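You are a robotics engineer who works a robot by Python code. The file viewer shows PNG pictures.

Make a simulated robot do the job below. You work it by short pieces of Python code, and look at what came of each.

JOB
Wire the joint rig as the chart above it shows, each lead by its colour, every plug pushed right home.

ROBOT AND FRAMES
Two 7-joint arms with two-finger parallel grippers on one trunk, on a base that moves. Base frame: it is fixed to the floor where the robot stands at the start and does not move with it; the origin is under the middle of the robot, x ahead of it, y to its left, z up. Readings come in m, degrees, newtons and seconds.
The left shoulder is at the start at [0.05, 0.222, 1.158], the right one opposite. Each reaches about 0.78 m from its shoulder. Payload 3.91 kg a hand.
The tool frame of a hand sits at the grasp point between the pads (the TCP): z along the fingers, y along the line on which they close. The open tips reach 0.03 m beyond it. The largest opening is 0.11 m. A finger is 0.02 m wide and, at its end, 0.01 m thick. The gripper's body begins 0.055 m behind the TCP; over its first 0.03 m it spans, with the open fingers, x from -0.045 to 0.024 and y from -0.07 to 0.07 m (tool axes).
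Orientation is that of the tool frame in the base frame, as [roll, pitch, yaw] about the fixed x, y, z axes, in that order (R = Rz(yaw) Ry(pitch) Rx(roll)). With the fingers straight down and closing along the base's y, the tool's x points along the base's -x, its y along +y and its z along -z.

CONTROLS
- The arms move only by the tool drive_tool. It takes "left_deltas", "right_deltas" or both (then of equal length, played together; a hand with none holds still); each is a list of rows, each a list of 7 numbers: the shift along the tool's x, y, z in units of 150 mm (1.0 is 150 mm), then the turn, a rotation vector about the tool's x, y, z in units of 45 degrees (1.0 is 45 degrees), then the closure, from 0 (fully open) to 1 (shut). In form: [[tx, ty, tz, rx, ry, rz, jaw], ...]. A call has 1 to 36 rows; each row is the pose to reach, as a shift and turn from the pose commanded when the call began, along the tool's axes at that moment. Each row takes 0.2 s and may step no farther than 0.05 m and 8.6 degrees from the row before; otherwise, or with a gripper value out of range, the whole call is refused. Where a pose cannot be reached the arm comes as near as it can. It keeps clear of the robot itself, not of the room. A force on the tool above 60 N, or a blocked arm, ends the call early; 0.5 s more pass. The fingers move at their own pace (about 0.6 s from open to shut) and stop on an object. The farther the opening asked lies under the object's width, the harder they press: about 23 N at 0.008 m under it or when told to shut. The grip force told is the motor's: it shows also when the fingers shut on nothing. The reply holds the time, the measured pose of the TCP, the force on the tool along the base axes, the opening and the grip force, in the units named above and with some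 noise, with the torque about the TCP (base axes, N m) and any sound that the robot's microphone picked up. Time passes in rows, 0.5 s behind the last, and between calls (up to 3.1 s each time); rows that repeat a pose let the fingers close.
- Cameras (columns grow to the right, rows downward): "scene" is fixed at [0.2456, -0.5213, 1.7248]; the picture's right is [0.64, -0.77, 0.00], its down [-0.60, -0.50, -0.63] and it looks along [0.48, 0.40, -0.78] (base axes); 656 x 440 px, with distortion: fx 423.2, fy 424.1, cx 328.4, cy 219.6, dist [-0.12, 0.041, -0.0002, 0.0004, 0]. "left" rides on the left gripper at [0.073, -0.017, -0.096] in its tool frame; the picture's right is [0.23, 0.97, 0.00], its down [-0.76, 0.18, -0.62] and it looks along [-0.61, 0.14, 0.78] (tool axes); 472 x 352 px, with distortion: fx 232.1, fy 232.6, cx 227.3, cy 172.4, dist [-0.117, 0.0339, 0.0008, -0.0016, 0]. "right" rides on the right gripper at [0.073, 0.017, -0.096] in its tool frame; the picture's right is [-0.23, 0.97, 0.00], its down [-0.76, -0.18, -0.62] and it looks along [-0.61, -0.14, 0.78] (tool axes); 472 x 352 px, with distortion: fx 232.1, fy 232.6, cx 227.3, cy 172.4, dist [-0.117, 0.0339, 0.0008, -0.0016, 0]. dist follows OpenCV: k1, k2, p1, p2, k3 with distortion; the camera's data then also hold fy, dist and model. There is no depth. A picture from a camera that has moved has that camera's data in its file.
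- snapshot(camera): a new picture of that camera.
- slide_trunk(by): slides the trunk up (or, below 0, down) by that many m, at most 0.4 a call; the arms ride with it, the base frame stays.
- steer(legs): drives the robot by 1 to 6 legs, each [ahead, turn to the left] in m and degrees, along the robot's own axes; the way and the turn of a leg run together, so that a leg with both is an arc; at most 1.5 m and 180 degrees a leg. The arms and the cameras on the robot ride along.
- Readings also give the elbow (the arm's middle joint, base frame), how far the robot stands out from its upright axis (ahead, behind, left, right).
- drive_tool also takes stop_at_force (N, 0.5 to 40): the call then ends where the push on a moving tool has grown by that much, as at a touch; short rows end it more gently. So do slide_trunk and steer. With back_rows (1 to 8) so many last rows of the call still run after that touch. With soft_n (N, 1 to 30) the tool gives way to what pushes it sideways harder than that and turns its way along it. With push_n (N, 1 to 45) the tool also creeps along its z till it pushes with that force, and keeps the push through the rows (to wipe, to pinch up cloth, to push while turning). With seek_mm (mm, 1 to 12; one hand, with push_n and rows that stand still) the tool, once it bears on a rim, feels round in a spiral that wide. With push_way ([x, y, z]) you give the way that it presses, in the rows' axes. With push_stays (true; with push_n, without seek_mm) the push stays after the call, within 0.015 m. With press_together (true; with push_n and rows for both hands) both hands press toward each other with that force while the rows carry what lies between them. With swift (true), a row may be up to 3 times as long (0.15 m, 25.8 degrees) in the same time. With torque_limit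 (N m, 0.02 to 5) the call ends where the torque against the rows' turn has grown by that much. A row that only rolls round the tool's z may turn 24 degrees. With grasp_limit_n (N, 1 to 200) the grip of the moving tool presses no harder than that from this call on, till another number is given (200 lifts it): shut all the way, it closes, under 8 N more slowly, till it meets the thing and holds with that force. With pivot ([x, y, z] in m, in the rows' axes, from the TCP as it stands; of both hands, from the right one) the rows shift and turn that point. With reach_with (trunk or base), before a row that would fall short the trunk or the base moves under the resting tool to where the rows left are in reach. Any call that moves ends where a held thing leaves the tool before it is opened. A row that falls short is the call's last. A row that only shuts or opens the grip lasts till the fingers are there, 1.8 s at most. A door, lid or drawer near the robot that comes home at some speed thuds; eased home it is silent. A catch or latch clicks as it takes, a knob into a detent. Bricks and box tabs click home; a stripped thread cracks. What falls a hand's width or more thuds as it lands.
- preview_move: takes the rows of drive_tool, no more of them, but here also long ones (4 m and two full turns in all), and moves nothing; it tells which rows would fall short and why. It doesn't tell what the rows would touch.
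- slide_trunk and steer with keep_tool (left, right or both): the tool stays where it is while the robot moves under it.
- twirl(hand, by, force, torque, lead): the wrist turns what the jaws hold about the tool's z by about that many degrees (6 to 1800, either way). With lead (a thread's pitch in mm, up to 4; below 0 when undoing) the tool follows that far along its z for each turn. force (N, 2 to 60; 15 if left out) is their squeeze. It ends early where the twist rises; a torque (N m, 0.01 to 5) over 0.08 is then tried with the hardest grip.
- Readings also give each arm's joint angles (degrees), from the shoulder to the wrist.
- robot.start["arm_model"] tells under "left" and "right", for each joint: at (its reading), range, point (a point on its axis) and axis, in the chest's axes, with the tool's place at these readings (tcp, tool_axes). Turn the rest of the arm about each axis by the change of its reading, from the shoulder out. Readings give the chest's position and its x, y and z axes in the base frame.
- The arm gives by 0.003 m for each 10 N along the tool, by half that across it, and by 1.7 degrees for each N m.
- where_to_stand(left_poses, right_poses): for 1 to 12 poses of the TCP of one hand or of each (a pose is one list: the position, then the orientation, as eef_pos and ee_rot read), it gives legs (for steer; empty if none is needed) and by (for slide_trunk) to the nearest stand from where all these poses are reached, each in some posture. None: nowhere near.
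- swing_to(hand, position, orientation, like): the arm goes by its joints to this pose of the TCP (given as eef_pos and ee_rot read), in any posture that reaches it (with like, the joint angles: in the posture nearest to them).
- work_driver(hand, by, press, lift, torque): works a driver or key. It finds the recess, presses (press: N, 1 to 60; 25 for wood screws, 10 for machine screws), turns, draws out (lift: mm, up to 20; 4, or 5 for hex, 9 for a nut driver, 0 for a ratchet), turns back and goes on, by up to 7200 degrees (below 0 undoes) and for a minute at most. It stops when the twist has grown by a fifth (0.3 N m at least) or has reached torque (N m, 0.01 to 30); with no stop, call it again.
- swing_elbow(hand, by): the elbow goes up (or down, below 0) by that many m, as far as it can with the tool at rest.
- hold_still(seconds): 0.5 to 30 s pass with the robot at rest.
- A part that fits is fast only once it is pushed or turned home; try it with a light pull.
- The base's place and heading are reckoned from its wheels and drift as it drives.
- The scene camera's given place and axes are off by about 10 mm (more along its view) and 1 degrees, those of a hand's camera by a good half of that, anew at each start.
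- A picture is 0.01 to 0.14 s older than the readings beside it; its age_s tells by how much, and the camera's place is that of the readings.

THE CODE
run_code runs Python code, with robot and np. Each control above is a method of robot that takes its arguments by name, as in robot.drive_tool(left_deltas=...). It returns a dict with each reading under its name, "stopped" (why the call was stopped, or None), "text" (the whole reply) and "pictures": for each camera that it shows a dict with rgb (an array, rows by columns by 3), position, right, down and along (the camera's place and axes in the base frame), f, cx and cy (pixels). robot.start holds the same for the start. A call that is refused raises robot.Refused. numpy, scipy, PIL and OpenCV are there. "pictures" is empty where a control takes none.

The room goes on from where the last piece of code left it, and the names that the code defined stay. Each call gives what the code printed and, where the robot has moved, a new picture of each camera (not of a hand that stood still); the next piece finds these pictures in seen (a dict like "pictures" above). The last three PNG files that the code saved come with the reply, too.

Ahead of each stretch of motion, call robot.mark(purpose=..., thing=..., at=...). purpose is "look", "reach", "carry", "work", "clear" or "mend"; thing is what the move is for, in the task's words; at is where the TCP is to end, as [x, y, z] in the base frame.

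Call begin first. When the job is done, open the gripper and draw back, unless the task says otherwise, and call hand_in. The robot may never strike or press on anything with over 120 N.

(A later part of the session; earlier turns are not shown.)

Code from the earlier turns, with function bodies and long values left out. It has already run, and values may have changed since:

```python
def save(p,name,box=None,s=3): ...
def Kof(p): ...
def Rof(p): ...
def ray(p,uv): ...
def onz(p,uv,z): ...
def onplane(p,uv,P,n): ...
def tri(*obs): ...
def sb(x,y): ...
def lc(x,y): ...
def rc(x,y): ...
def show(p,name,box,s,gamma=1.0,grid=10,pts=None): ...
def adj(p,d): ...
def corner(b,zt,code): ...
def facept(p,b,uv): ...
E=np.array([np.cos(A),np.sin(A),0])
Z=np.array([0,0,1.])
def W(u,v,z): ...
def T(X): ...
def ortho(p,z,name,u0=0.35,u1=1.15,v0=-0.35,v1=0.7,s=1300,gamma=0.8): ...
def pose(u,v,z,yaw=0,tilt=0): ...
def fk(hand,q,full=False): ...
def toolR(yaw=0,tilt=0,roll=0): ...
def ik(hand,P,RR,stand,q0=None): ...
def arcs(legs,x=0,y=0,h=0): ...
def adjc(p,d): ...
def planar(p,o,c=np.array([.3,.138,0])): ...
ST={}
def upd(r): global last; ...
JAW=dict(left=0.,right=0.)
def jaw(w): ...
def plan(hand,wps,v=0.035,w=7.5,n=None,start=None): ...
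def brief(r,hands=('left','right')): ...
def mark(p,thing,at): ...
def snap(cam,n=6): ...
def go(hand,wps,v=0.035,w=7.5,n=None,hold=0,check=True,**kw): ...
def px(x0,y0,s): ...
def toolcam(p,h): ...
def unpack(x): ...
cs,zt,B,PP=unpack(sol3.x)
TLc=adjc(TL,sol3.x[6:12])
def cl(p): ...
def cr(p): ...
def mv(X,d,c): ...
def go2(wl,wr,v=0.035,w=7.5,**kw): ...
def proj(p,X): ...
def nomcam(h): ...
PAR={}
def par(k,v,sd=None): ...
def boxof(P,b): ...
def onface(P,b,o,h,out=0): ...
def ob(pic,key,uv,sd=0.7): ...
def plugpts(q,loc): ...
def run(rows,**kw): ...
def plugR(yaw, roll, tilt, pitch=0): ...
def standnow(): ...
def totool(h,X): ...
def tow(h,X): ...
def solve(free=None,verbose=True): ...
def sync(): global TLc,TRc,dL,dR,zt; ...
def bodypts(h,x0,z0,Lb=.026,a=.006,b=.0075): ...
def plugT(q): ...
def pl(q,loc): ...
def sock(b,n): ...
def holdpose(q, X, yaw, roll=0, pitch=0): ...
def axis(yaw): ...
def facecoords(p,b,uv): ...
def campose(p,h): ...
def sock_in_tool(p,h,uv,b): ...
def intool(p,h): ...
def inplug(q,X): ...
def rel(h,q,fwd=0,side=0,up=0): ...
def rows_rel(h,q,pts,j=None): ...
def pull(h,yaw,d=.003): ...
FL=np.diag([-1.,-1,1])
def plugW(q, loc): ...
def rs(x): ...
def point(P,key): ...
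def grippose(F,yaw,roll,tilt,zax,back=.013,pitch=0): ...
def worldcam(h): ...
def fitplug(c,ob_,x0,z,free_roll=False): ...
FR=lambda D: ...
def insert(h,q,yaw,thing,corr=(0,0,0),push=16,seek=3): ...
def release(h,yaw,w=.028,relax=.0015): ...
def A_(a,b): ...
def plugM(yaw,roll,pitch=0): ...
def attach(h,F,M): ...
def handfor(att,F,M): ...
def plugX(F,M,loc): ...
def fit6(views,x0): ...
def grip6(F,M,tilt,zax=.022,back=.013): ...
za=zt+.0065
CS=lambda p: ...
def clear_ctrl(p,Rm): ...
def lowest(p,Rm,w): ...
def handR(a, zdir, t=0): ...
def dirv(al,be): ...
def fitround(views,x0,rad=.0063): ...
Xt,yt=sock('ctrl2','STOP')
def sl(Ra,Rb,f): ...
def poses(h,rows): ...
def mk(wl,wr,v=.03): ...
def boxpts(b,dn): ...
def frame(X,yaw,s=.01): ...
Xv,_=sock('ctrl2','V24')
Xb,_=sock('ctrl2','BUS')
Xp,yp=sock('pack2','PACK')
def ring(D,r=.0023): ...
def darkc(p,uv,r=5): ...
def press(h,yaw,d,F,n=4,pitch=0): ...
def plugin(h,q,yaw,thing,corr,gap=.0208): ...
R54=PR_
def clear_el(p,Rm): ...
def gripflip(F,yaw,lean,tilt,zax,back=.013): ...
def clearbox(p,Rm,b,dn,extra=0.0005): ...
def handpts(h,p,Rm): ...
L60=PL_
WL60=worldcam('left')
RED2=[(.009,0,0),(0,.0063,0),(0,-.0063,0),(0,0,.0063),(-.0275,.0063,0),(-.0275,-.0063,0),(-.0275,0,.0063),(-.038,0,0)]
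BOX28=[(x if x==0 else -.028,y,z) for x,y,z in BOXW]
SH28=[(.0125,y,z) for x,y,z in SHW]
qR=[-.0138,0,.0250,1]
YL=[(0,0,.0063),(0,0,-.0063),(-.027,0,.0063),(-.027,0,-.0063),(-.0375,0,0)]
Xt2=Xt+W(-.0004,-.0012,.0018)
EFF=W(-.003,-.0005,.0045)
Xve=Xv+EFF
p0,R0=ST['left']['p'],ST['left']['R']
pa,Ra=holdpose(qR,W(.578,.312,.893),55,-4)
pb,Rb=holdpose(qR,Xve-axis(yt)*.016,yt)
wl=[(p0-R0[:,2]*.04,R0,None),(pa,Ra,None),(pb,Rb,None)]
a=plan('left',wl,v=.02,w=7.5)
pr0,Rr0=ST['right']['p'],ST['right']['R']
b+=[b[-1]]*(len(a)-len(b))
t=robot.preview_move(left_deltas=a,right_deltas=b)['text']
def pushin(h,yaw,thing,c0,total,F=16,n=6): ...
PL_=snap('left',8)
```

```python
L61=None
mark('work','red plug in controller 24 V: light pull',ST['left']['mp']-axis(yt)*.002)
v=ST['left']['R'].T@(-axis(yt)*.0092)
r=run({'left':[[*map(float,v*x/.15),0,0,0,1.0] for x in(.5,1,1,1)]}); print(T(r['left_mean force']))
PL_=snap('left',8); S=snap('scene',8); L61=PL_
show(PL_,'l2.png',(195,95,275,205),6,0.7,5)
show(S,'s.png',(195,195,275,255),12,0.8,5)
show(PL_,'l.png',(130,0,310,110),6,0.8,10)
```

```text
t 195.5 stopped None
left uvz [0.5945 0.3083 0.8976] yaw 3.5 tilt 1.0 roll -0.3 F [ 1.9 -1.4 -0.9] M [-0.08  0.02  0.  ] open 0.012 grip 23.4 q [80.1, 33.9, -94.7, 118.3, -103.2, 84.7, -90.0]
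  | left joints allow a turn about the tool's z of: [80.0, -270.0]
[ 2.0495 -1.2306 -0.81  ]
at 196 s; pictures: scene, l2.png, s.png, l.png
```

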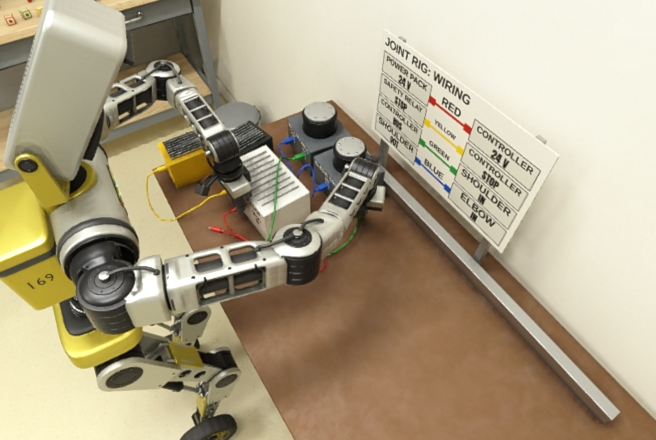

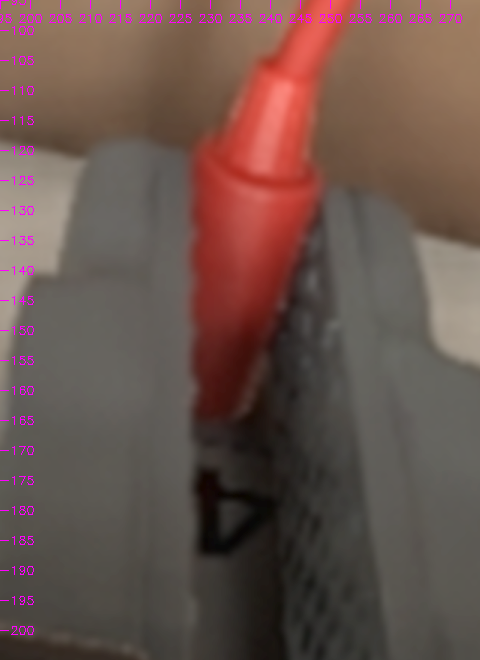

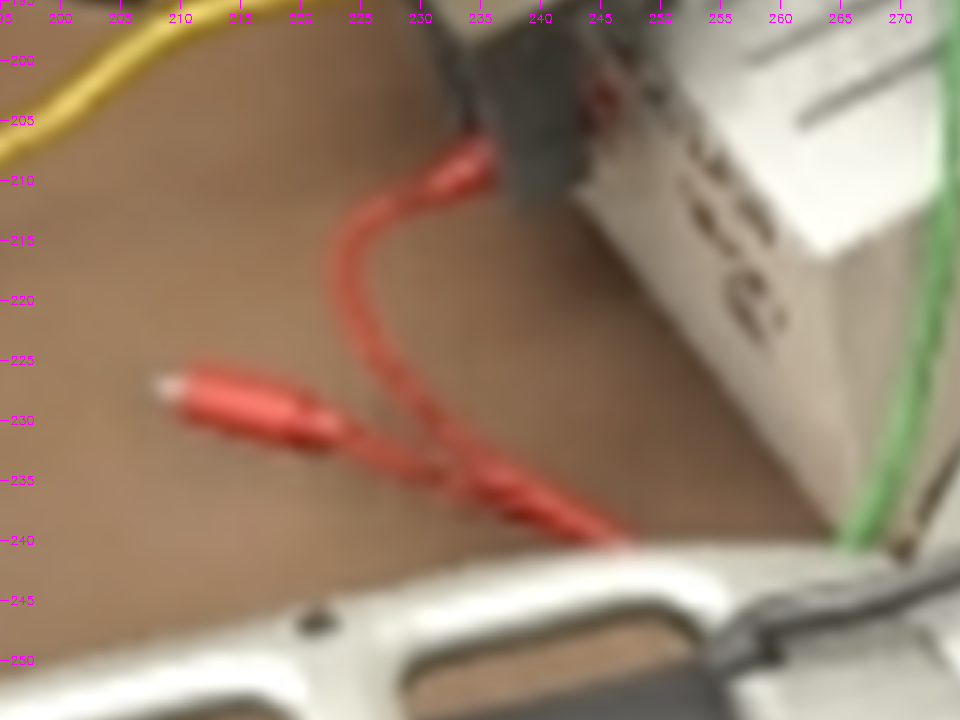

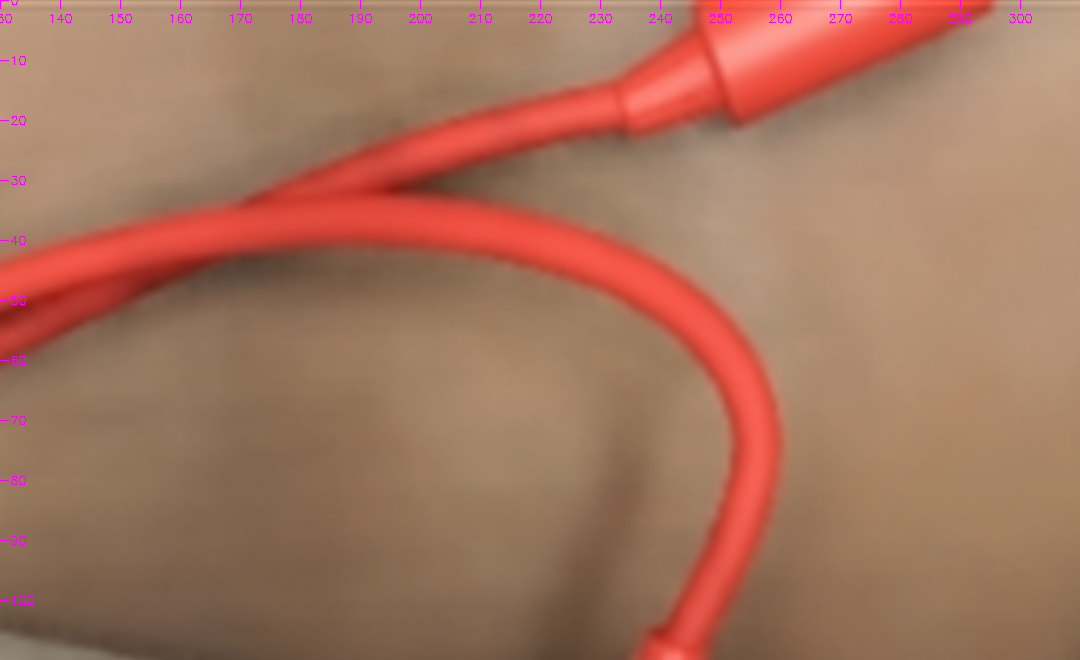

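```python
v=ST['left']['R'].T@(-axis(yt)*.0014)
r=run({'left':[[*map(float,v/.15),0,0,0,1.0]]*3}); print(T(r['left_mean force']))
mark('clear','red plug in controller 24 V',ST['left']['mp'])
release('left',yt,.026,.002)
cL=cl(L61); cS=CS(S)
print(T(onz(cL,(234,18),za)),T(onz(cL,(249.3,8.5),za)),T(onz(cL,(295.5,1),za)))
for uv in[(208,227),(210.3,227.5),(219.5,229.8),(223.3,231)]: print(T(onz(cS,uv,za)))
for a_,b_ in[((256,75),(224,217)),((230,44),(225.5,223)),((190,36.5),(231,231))]: X,res=tri((cL,a_),(cS,b_)); print('B',T(X),res)
PL_=snap('left',6); show(PL_,'l2.png',(185,90,285,205),7,0.7,5)
```

```text
t 196.2 stopped None
left uvz [0.5943 0.3084 0.8975] yaw 3.6 tilt 1.3 roll -0.2 F [ 4.4 -1.6 -1.3] M [-0.06 -0.07 -0.02] open 0.012 grip 23.3 q [80.1, 33.9, -94.7, 118.5, -103.5, 84.7, -89.7]
  | left joints allow a turn about the tool's z of: [80.0, -270.0]
[ 4.7331 -0.8022 -1.15  ]
t 196.8 stopped None
left uvz [0.5929 0.3085 0.8974] yaw 3.5 tilt 1.0 roll 0.0 F [0.3 0.3 0. ] M [0.02 0.05 0.02] open 0.0258 grip 0.0 q [80.2, 33.9, -94.7, 118.5, -103.1, 85.0, -89.8]
  | left joints allow a turn about the tool's z of: [80.0, -270.0]
[0.5361 0.2886 0.829 ] [0.5285 0.2958 0.829 ] [0.5161 0.3206 0.829 ]
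[0.4968 0.3179 0.829 ]
[0.5015 0.3131 0.829 ]
[0.5198 0.2931 0.829 ]
[0.5269 0.2842 0.829 ]
B [0.5505 0.3073 0.856 ] [0.0075, 0.0075]
B [0.5436 0.2896 0.85  ] [0.0041, 0.0041]
B [0.5476 0.2661 0.8396] [0.0047, 0.0047]
at 197 s; pictures: scene, left, l2.png
```

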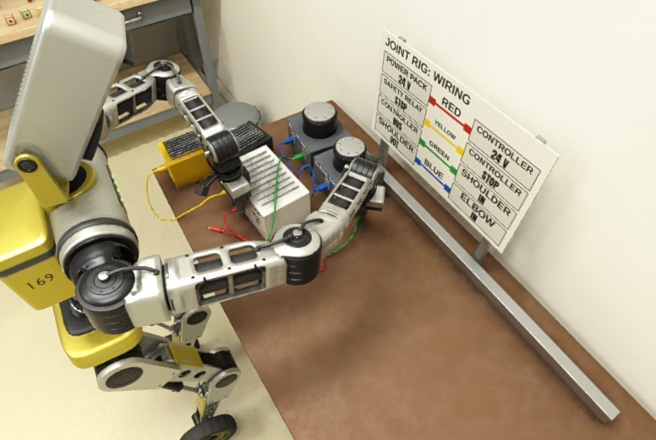

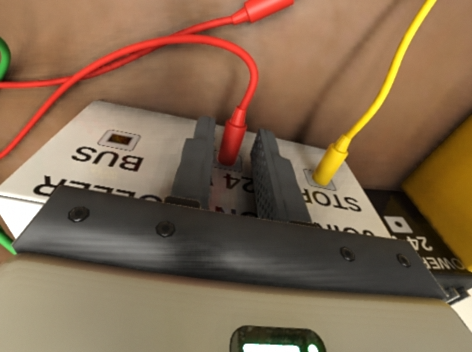

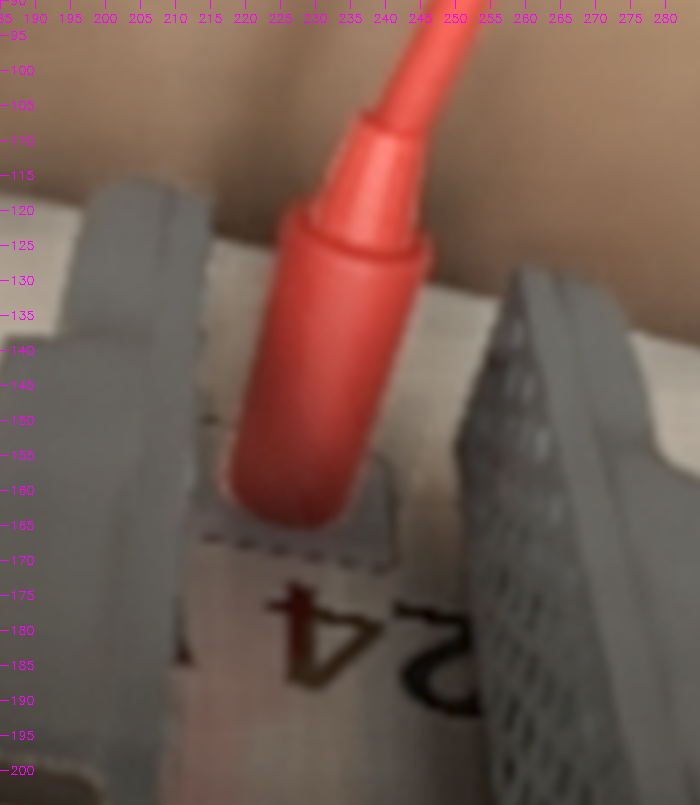

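```python
yr1=133.; Fr1=W(.5285,.2958,za)+axis(yr1)*.0275
pg,Rg=grippose(Fr1,yr1,0,3,.0240,.0155); ph=pg-Rg[:,2]*.05
p0,R0=ST['left']['p'],ST['left']['R']
wl=[(p0+Z*.03-E*.004,R0,None),(W(.555,.305,.935),plugR(60,0,2),None),(ph,Rg,jaw(.022))]
mark('reach','second red plug',ph)
r=go('left',wl,v=.018,w=8)
PL_=snap('left',8); L62=PL_; WL62=worldcam('left')
show(PL_,'l.png',(0,0,472,352),2.2,0.8,20)
show(PL_,'l2.png',(170,50,300,160),8,0.8,10,pts=proj(WL62,plugX(Fr1,plugM(yr1,0),RED2)))
```

```text
t 201.3 stopped None
left uvz [0.5223 0.303  0.9019] yaw 133.2 tilt 2.9 roll -0.1 F [-0.2  0.3 -0.1] M [ 0.   -0.01 -0.01] open 0.0229 grip 0.0 q [74.0, 31.8, -89.9, 129.4, -103.5, 94.0, 51.7]
  | left joints allow a turn about the tool's z of: [220.0, -120.0]
at 201 s; pictures: scene, left, l.png, l2.png
```

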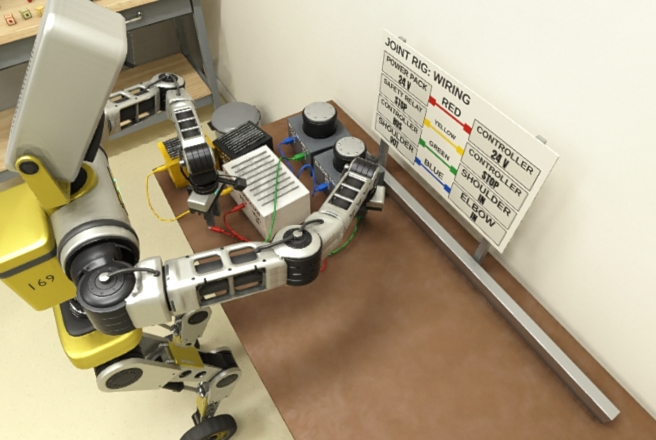

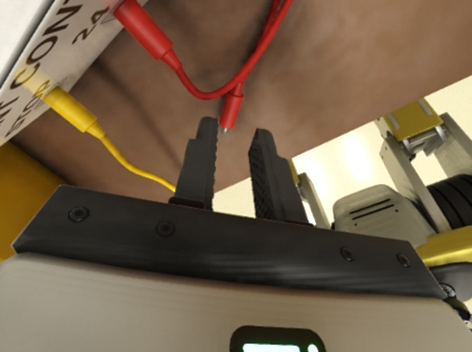

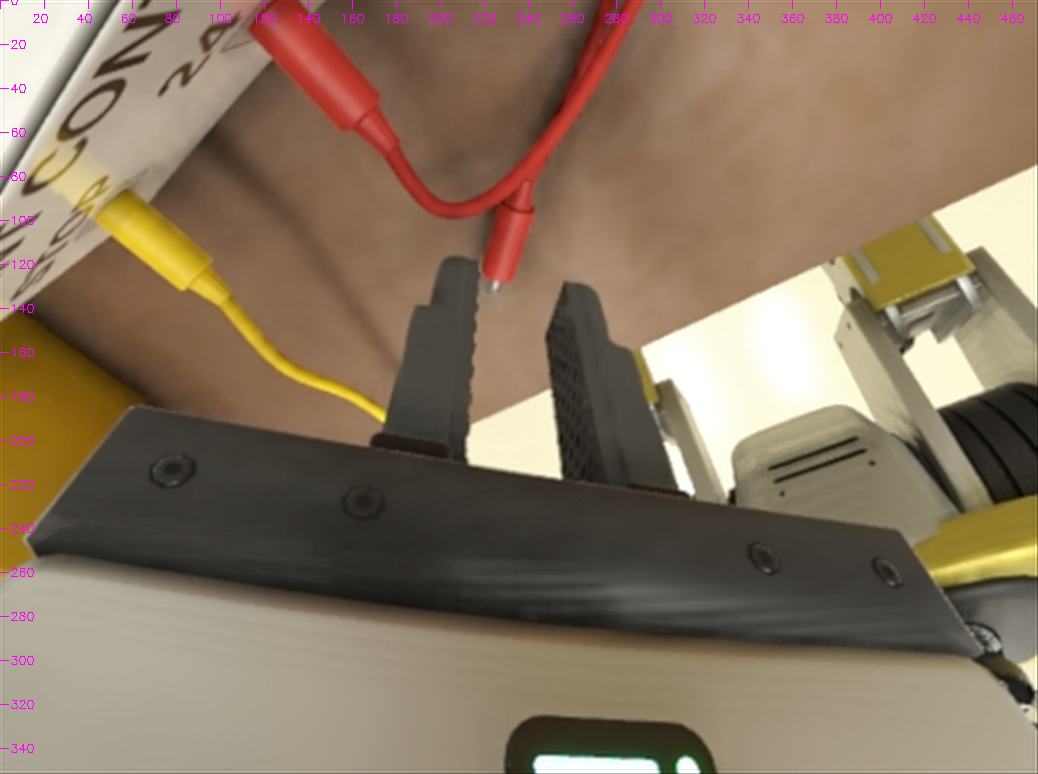

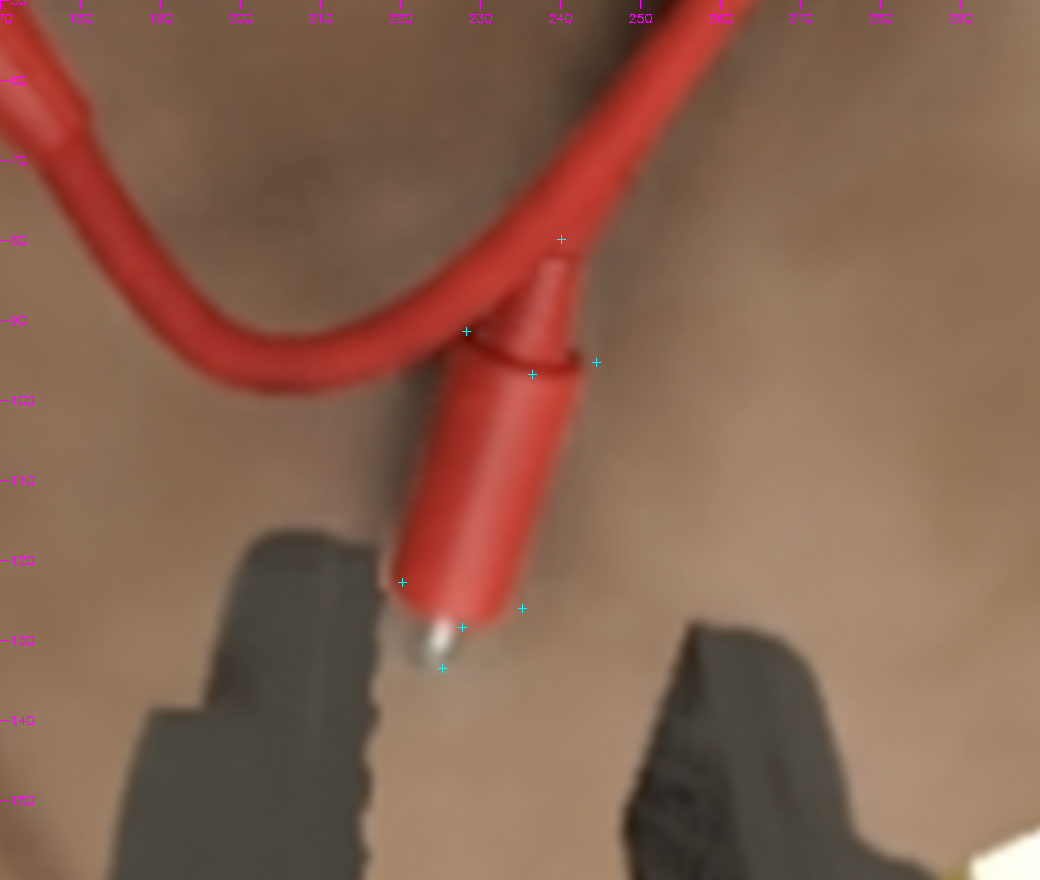

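```python
Fr1=Fr1+axis(yr1-90)*.0012+axis(yr1)*.0003
pg,Rg=grippose(Fr1,yr1,0,3,.0240,.0150)
mark('reach','second red plug',pg)
r=go('left',[(pg-Rg[:,2]*.02,Rg,jaw(.021)),(pg,Rg,jaw(.021))],v=.013)
P0=snap('left',3)
if abs(T(r['left_wrist_force'])[2])<5:
    r=run({'left':[[0,0,0,0,0,0,1.0]]*2}); print(T(r['left_mean force']))
PL_=snap('left',6); S=snap('scene',6)
qR1=[-.0132,0,.0248,3]
show(P0,'l0.png',(170,80,290,200),6,0.8,10)
show(PL_,'l2.png',(195,90,275,190),10,0.8,10,pts=proj(TLc,pl(qR1,RED2)))
show(S,'s.png',(180,140,400,320),5,0.8,20)
```

```text
t 202.9 stopped None
left uvz [0.5217 0.3057 0.8529] yaw 133.2 tilt 2.9 roll -0.2 F [ 0.1 -0.1 -0.8] M [ 0.01  0.   -0.01] open 0.021 grip 0.0 q [69.2, 32.3, -96.1, 126.2, -112.2, 88.8, 49.7]
  | left joints allow a turn about the tool's z of: [230.0, -130.0]
t 203.6 stopped None
left uvz [0.5215 0.3055 0.8529] yaw 133.2 tilt 2.9 roll -0.2 F [ 0.3  0.2 -0.5] M [0.03 0.01 0.01] open 0.0119 grip 23.2 q [69.2, 32.2, -96.1, 126.2, -112.2, 88.8, 49.8]
  | left joints allow a turn about the tool's z of: [230.0, -130.0]
[0.1676 0.0036 0.04  ]
at 204 s; pictures: scene, left, l0.png, l2.png, s.png
```

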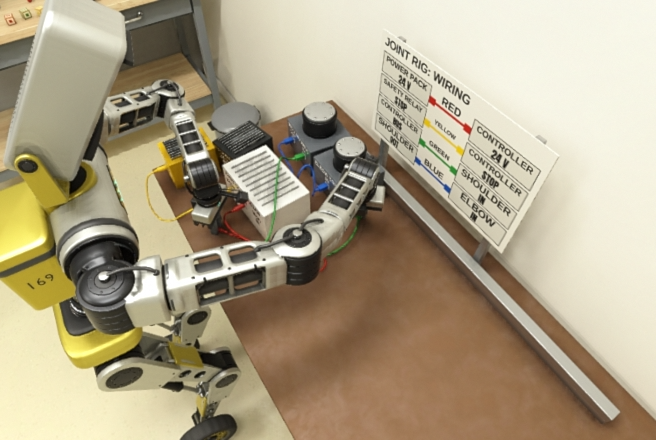

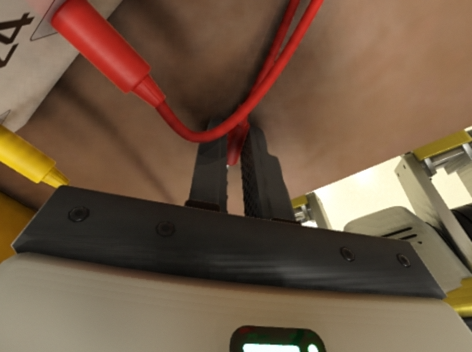

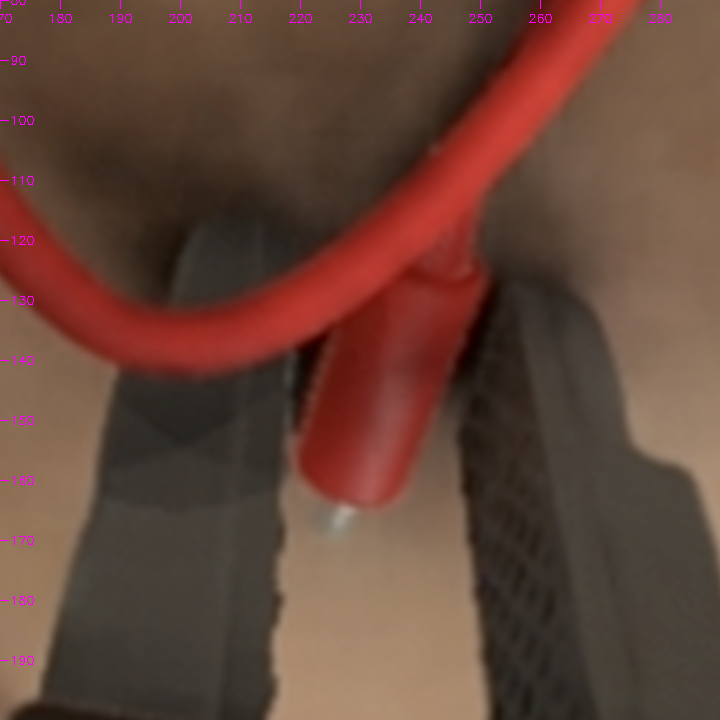

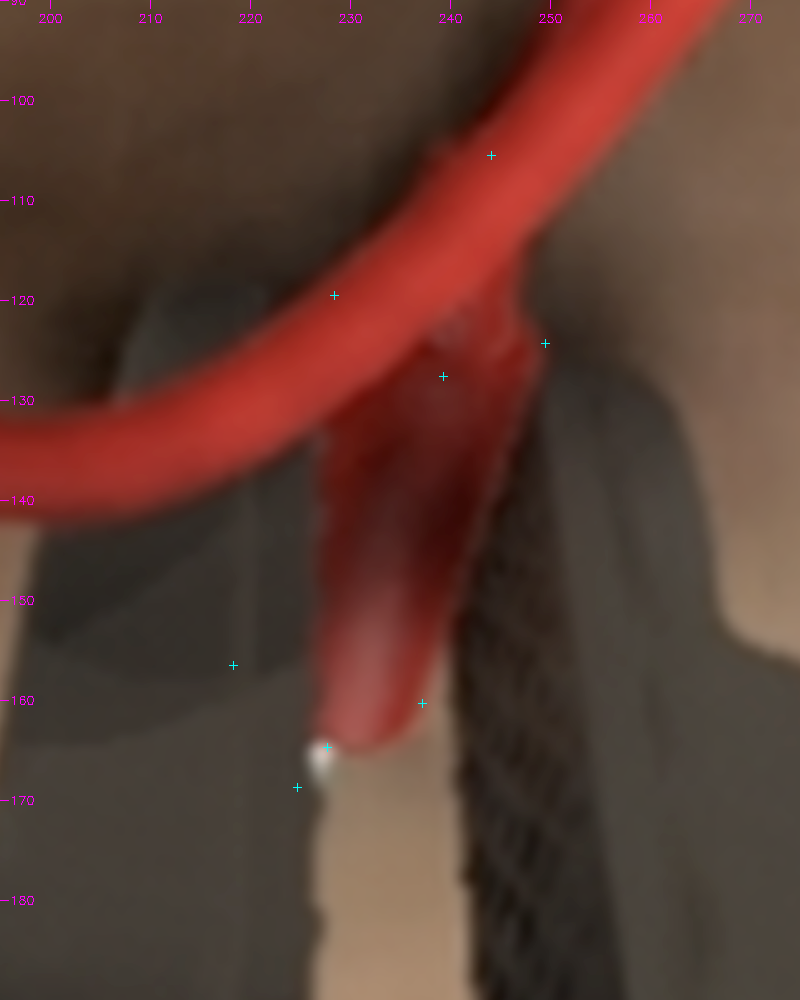

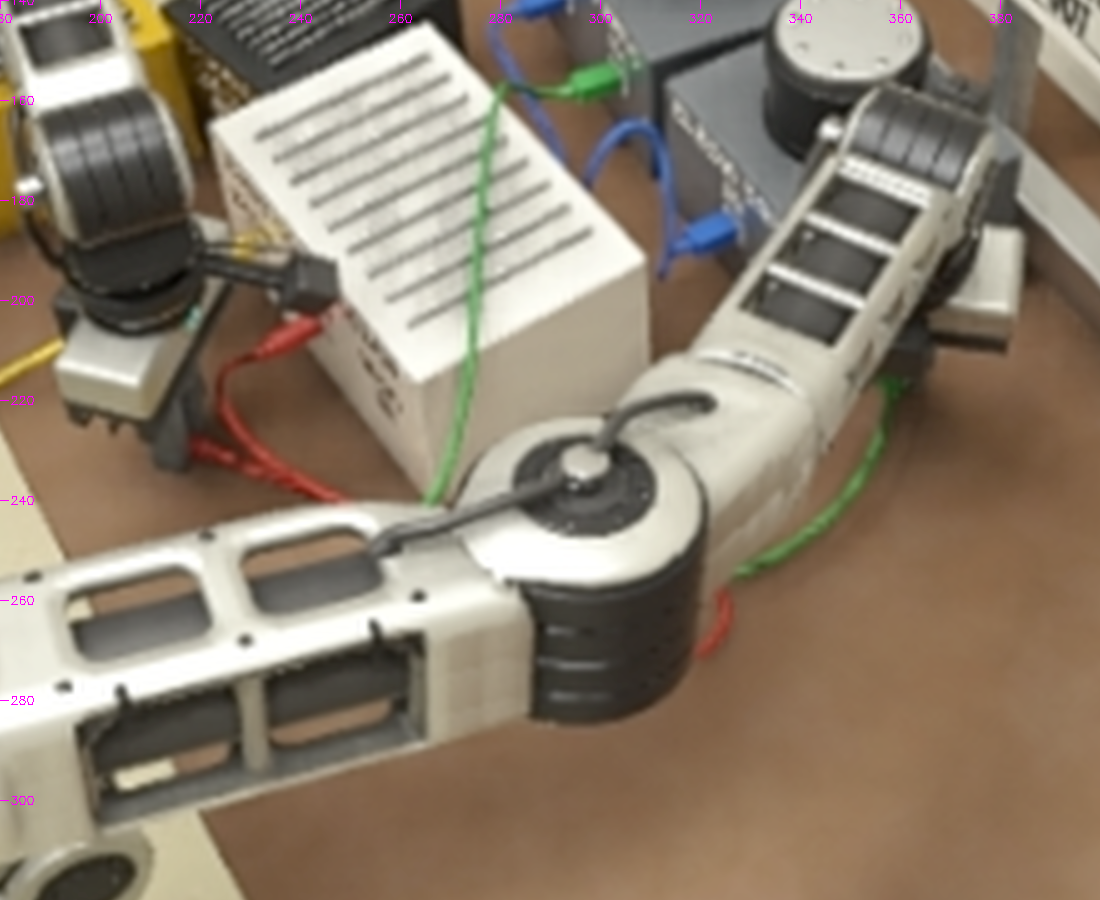

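```python
qR1=[-.0137,0,.0248,3]
attG=(np.array([.0165,0,.0281]),(plugR(0,0,15)@FL).T@plugM(0,0))
Xpe=Xp+W(-.002,-.001,.0045); Xbe=Xb+W(-.0005,-.0005,.0045)
wl=[holdpose(qR1,W(.493,.335,.858),128)+(None,),holdpose(qR1,W(.515,.39,.915),80,2)+(None,),holdpose(qR1,W(.575,.455,.912),25,6)+(None,),holdpose(qR1,Xpe-axis(yp)*.017,yp,8)+(None,)]
wr=[handfor(attG,W(.80,.11,.95),plugM(42,0))+(None,),handfor(attG,W(.66,.12,.99),plugM(25,0))+(None,),handfor(attG,W(.59,.185,.975),plugM(10,0))+(None,),handfor(attG,Xbe-axis(yt)*.035+Z*.045,plugM(yt,0))+(None,)]
a,b=mk(wl,wr,v=.022); print(len(a))
print([round(float(np.linalg.norm(handpts('left',*x)[:,None]-handpts('right',*y)[None],axis=2).min()),2) for x,y in zip(poses('left',a),poses('right',b))])
print([float(min(clearbox(*x,'relay','relay',.009),clearbox(*x,'ctrl2','ctrl',.009),clearbox(*x,'pack2','pack',.009))) for x in poses('left',a)])
print([T(p+Rm@np.array([.0016,.021,0])).round(3).tolist() for p,Rm in poses('left',a)][-6:])
print([T(p+Rm@plugX(attG[0],attG[1],[(.0125,0,0)])[0]).round(3).tolist() for p,Rm in poses('right',b)][::2])
print(robot.preview_move(left_deltas=a,right_deltas=b)['text'])
```

```text
23
[0.25, 0.26, 0.26, 0.26, 0.26, 0.25, 0.25, 0.24, 0.23, 0.22, 0.22, 0.21, 0.21, 0.21, 0.2, 0.19, 0.18, 0.17, 0.17, 0.16, 0.16, 0.16, 0.16]
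[0.0343, 0.0441, 0.0454, 0.0457, 0.0485, 0.053, 0.0582, 0.063, 0.0654, 0.0637, 0.061, 0.0587, 0.0568, 0.0554, 0.0541, 0.0527, 0.0514, 0.05, 0.0484, 0.04, 0.0248, 0.0117, 0.0058]
[[0.544, 0.456, 0.939], [0.554, 0.466, 0.938], [0.565, 0.475, 0.931], [0.578, 0.484, 0.917], [0.589, 0.491, 0.905], [0.594, 0.494, 0.899]]
[[0.874, 0.147, 0.868], [0.853, 0.131, 0.906], [0.828, 0.121, 0.936], [0.798, 0.118, 0.956], [0.76, 0.118, 0.972], [0.718, 0.12, 0.984], [0.679, 0.124, 0.99], [0.645, 0.137, 0.988], [0.614, 0.168, 0.981], [0.6, 0.196, 0.97], [0.593, 0.222, 0.939], [0.592, 0.236, 0.917]]
every row is in reach
at 204 s; pictures: scene
```

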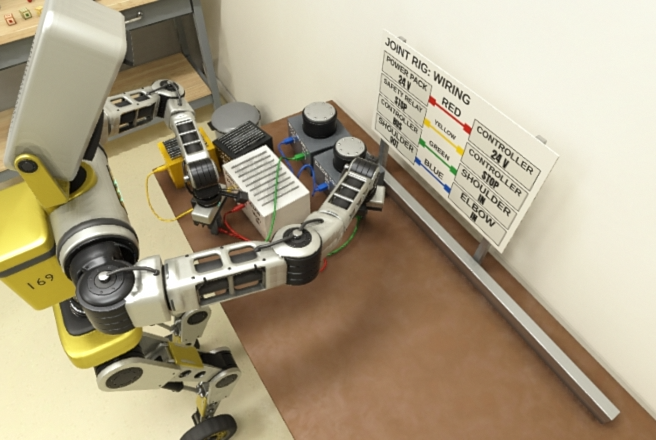

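```python
rp=np.array([onz(cS,uv,zt+.003) for uv in[(228,233),(245,240),(262,246),(280,254),(290,262),(305,272),(320,280),(333,284),(342,277),(341,265),(330,257),(310,249),(290,244),(262,242),(245,235),(238,228)]]); Lred=np.linalg.norm(np.diff(rp,axis=0),axis=1).sum(); print(Lred)
wl[2]=holdpose(qR1,W(.575,.455,.912),25,4)+(None,); wl[3]=holdpose(qR1,Xpe-axis(yp)*.017,yp,5)+(None,)
a,b=mk(wl,wr,v=.022)
t=robot.preview_move(left_deltas=a,right_deltas=b)['text']; print(t)
if t.startswith('every') and Lred>.62:
    mark('carry','red plug to power pack 24 V (left hand), green plug to controller BUS (right hand)',wl[-1][0])
    r=run({'left':a,'right':b})
    PL_=snap('left',8); PR_=snap('right',8); S=snap('scene',6)
    show(PL_,'l.png',(0,0,472,352),2.2,0.8,20)
    show(PR_,'r.png',(0,0,472,352),2.2,0.8,20)
    show(PL_,'l2.png',(195,95,275,205),9,0.7,5,pts=np.vstack([proj(TLc,pl(qR1,RED2+[(.017,0,0)])),proj(worldcam('left'),frame(Xpe,yp,.0102))]))
```

```text
0.6869450984137762
every row is in reach
t 208.7 stopped None
left uvz [0.5993 0.4751 0.8962] yaw 8.3 tilt 3.1 roll 5.1 F [ 0.1 -0.5  0.2] M [0. 0. 0.] open 0.0119 grip 23.0 q [81.8, 63.5, -97.2, 125.3, -106.0, 84.3, -106.9]
right uvz [0.5573 0.2333 0.9409] yaw -176.1 tilt -14.9 roll -0.1 F [-0.1  0.2 -0.2] M [-0.02  0.02 -0.02] open 0.0139 grip 23.4 q [96.6, 11.5, -102.9, 122.2, -105.4, 80.9, 107.9]
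  | left joints allow a turn about the tool's z of: [60.0, -280.0]
  | right joints allow a turn about the tool's z of: [80.0, -280.0]
at 209 s; pictures: scene, right, left, l.png, r.png, l2.png
```

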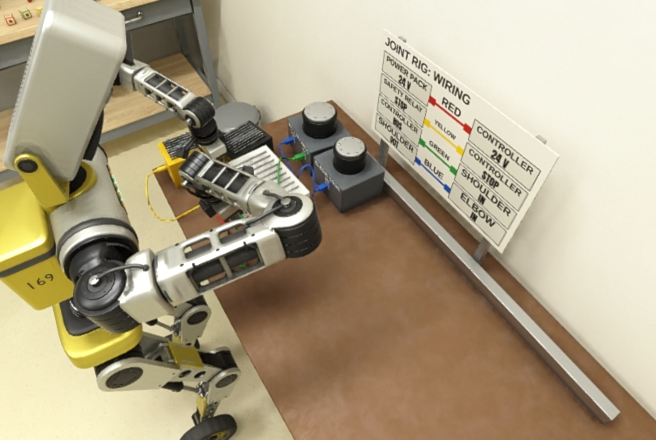

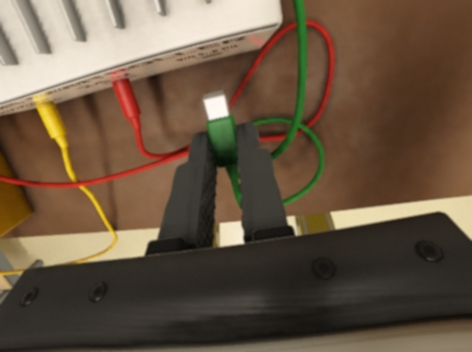

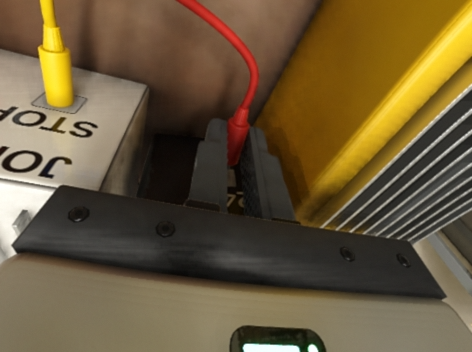

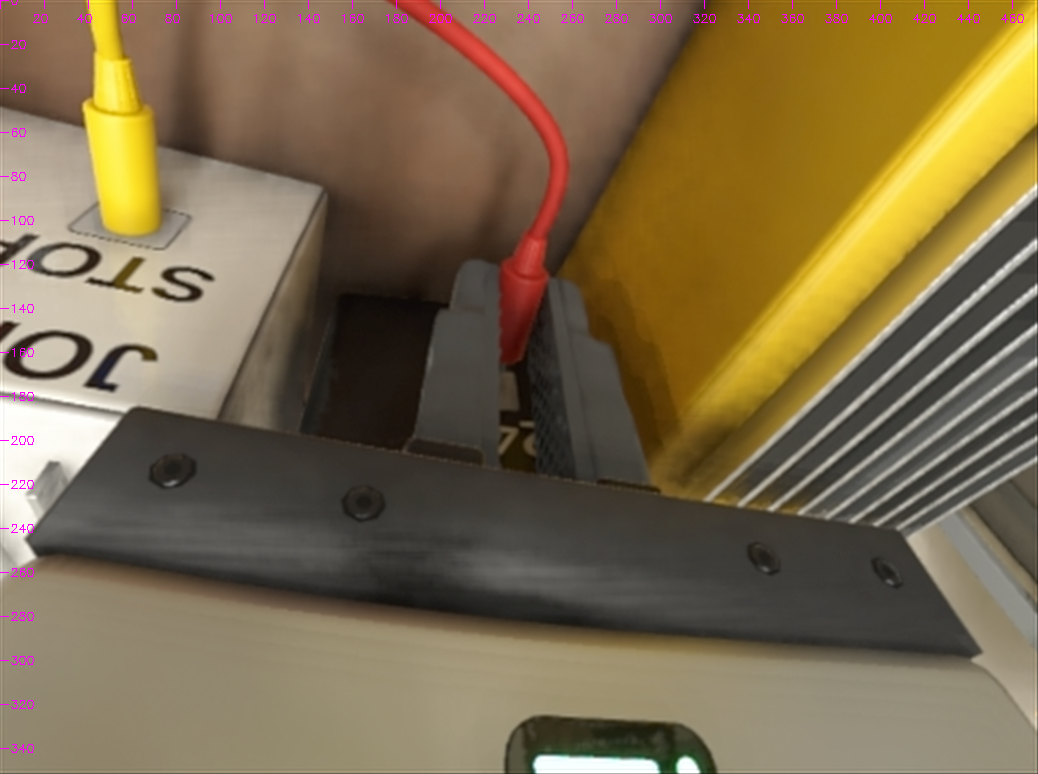

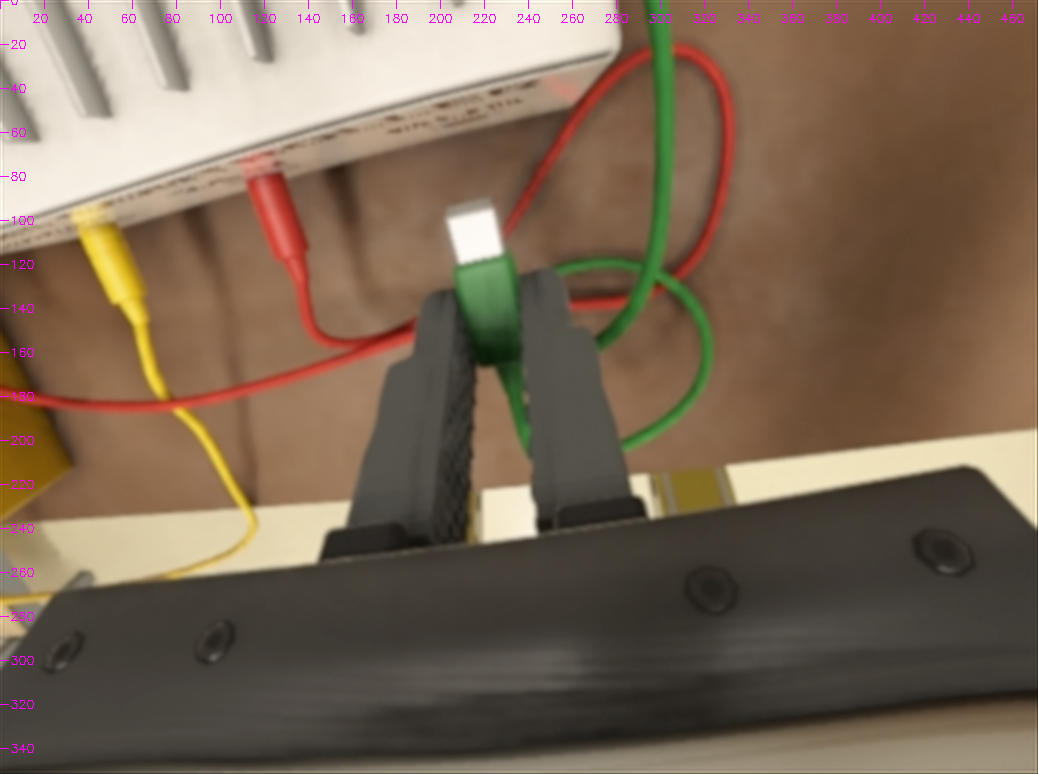

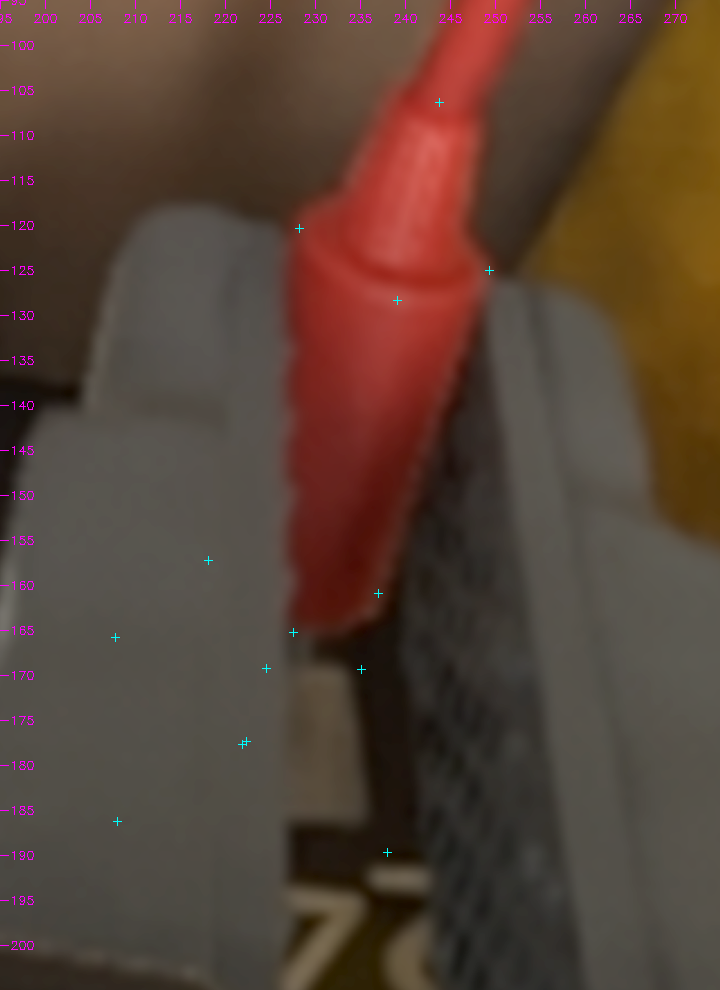

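```python
def centre(b,dn):
    x,y,a=PAR['pos_'+b]; w,d,h=PAR['dim_'+dn][:3]; return T(np.array([x,y,0])+np.array([np.cos(a),np.sin(a),0])*d/2+np.array([-np.sin(a),np.cos(a),0])*w/2)
for n in('pack','ctrl','sh'): d=centre(n+'2',n)-centre(n,n); print(n,d,np.linalg.norm(d))
R63=PR_; WR63=worldcam('right'); L63=PL_; cL63=cl(PL_)
r=pushin('left',yp,'red plug into power pack 24 V',axis(yp+90)*-.0012-Z*.0004,.023,15)
PL_=snap('left',8)
show(PL_,'l.png',(0,0,472,352),2.2,0.8,20)
show(PL_,'l2.png',(195,95,275,205),9,0.55,5)
```

```text
pack [-0.0249 -0.0269  0.    ] 0.0366500090023555
ctrl [-0.018   0.0002  0.    ] 0.017968157165583906
sh [ 0.0261 -0.0255  0.    ] 0.03647511683429139
t 210.7 stopped stopped in row 6 (left hand): the force on the tool changed by as much as was asked; the commanded pose now lies on the row's line, as far along as the tool got
left uvz [0.6161 0.4777 0.8956] yaw 8.7 tilt 2.4 roll 5.0 F [-3.8  0.5  3.3] M [0.07 0.04 0.08] open 0.0119 grip 22.7 q [81.7, 61.8, -96.4, 120.8, -104.4, 84.2, -109.4]
  | left joints allow a turn about the tool's z of: [60.0, -280.0]
  | heard: snap
  | stopped in row 6 (left hand): the force on the tool changed by as much as was asked; the commanded pose now lies on the row's line, as far along as the tool got
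went [ 0.0168  0.0026 -0.0006]
at 211 s; pictures: scene, left, l.png, l2.png
```

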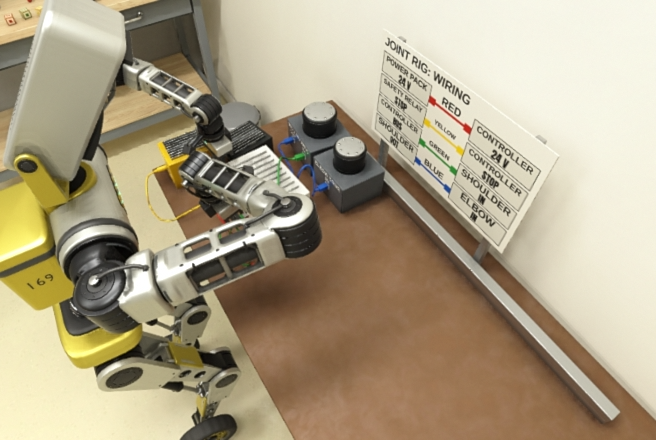

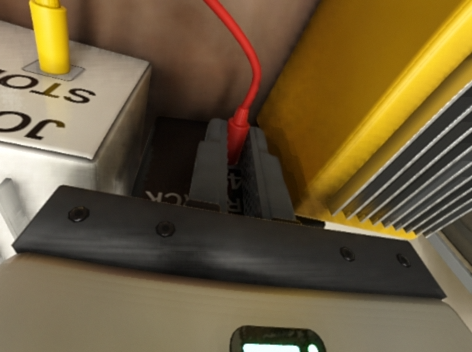

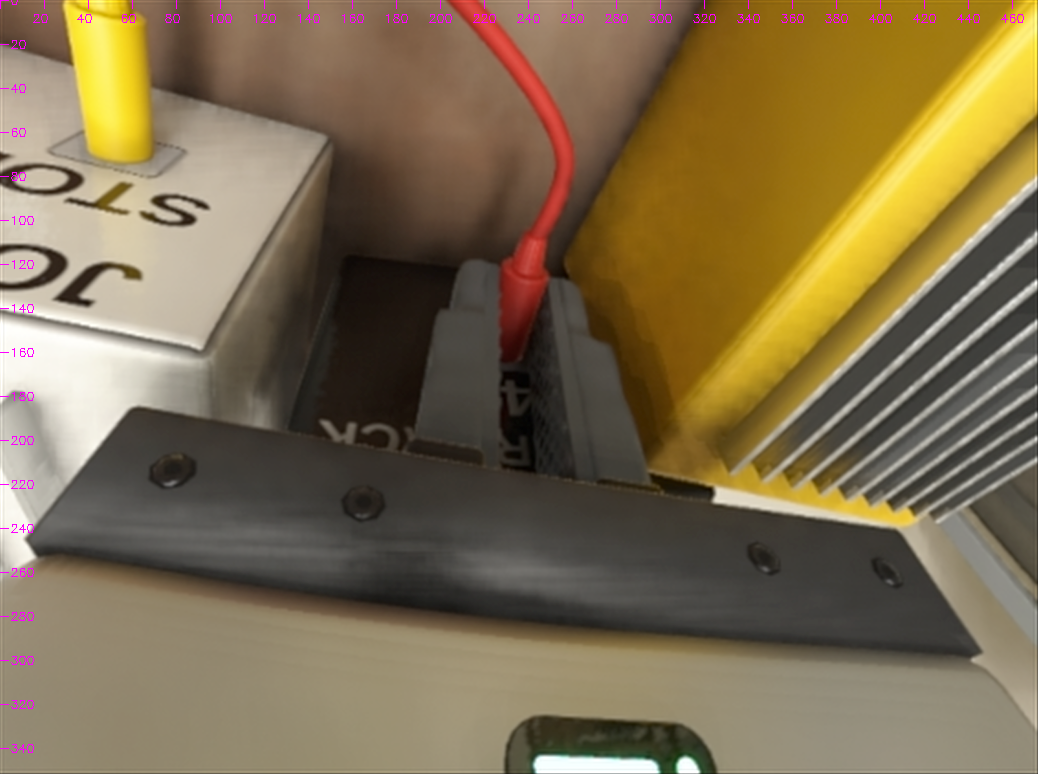

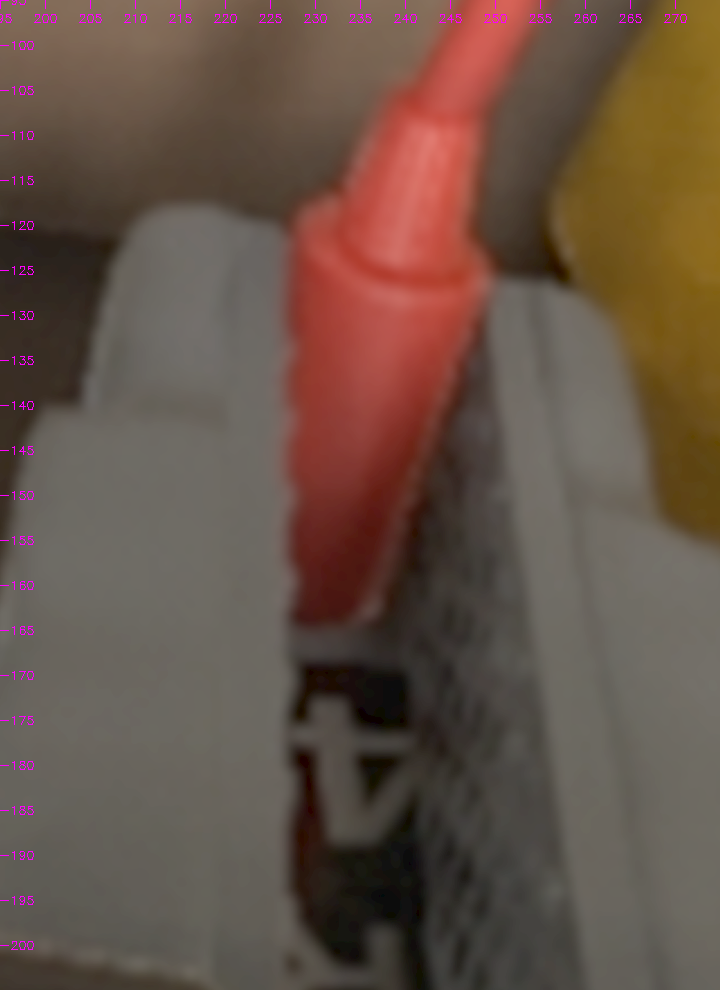

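```python
mark('work','red plug in power pack 24 V: light pull',ST['left']['mp']-axis(yp)*.002)
v=ST['left']['R'].T@(-axis(yp)*.0042+Z*.0004)
r=run({'left':[[*map(float,v*x/.15),0,0,0,1.0] for x in(.5,1,1,1)]}); print(T(r['left_mean force']))
PL_=snap('left',6); show(PL_,'l2.png',(195,95,275,205),6,0.55,5)
PR_=snap('right',10); R64=PR_; WR64=worldcam('right')
seated=lambda X:plugX(X+W(-.0005,-.001,.002),plugM(yt,0),[(0,0,0),(-.027,0,0),(-.0375,0,0)])
show(PR_,'r.png',(20,10,300,170),4.4,0.8,10,pts=proj(WR64,np.vstack([boxpts('ctrl2','ctrl'),seated(Xv),seated(Xt),frame(Xb+W(-.0005,-.001,.002),yt,.0105)])))
show(PR_,'r2.png',(170,30,260,130),11,1.3,5,pts=np.vstack([proj(WR64,frame(Xb+W(-.0005,-.001,.002),yt,.0105)),proj(TRc,plugX(attG[0],attG[1],BOX28[:4]+SH28))]))
```

```text
t 211.6 stopped None
left uvz [0.6156 0.4778 0.8953] yaw 8.4 tilt 3.4 roll 4.8 F [ 5.8  2.1 -1.9] M [ 0.1  -0.11  0.08] open 0.0119 grip 22.5 q [81.6, 62.3, -96.4, 121.8, -105.5, 83.8, -109.0]
  | left joints allow a turn about the tool's z of: [60.0, -280.0]
[ 5.8208  2.5181 -1.41  ]
at 212 s; pictures: scene, l2.png, r.png, r2.png
```

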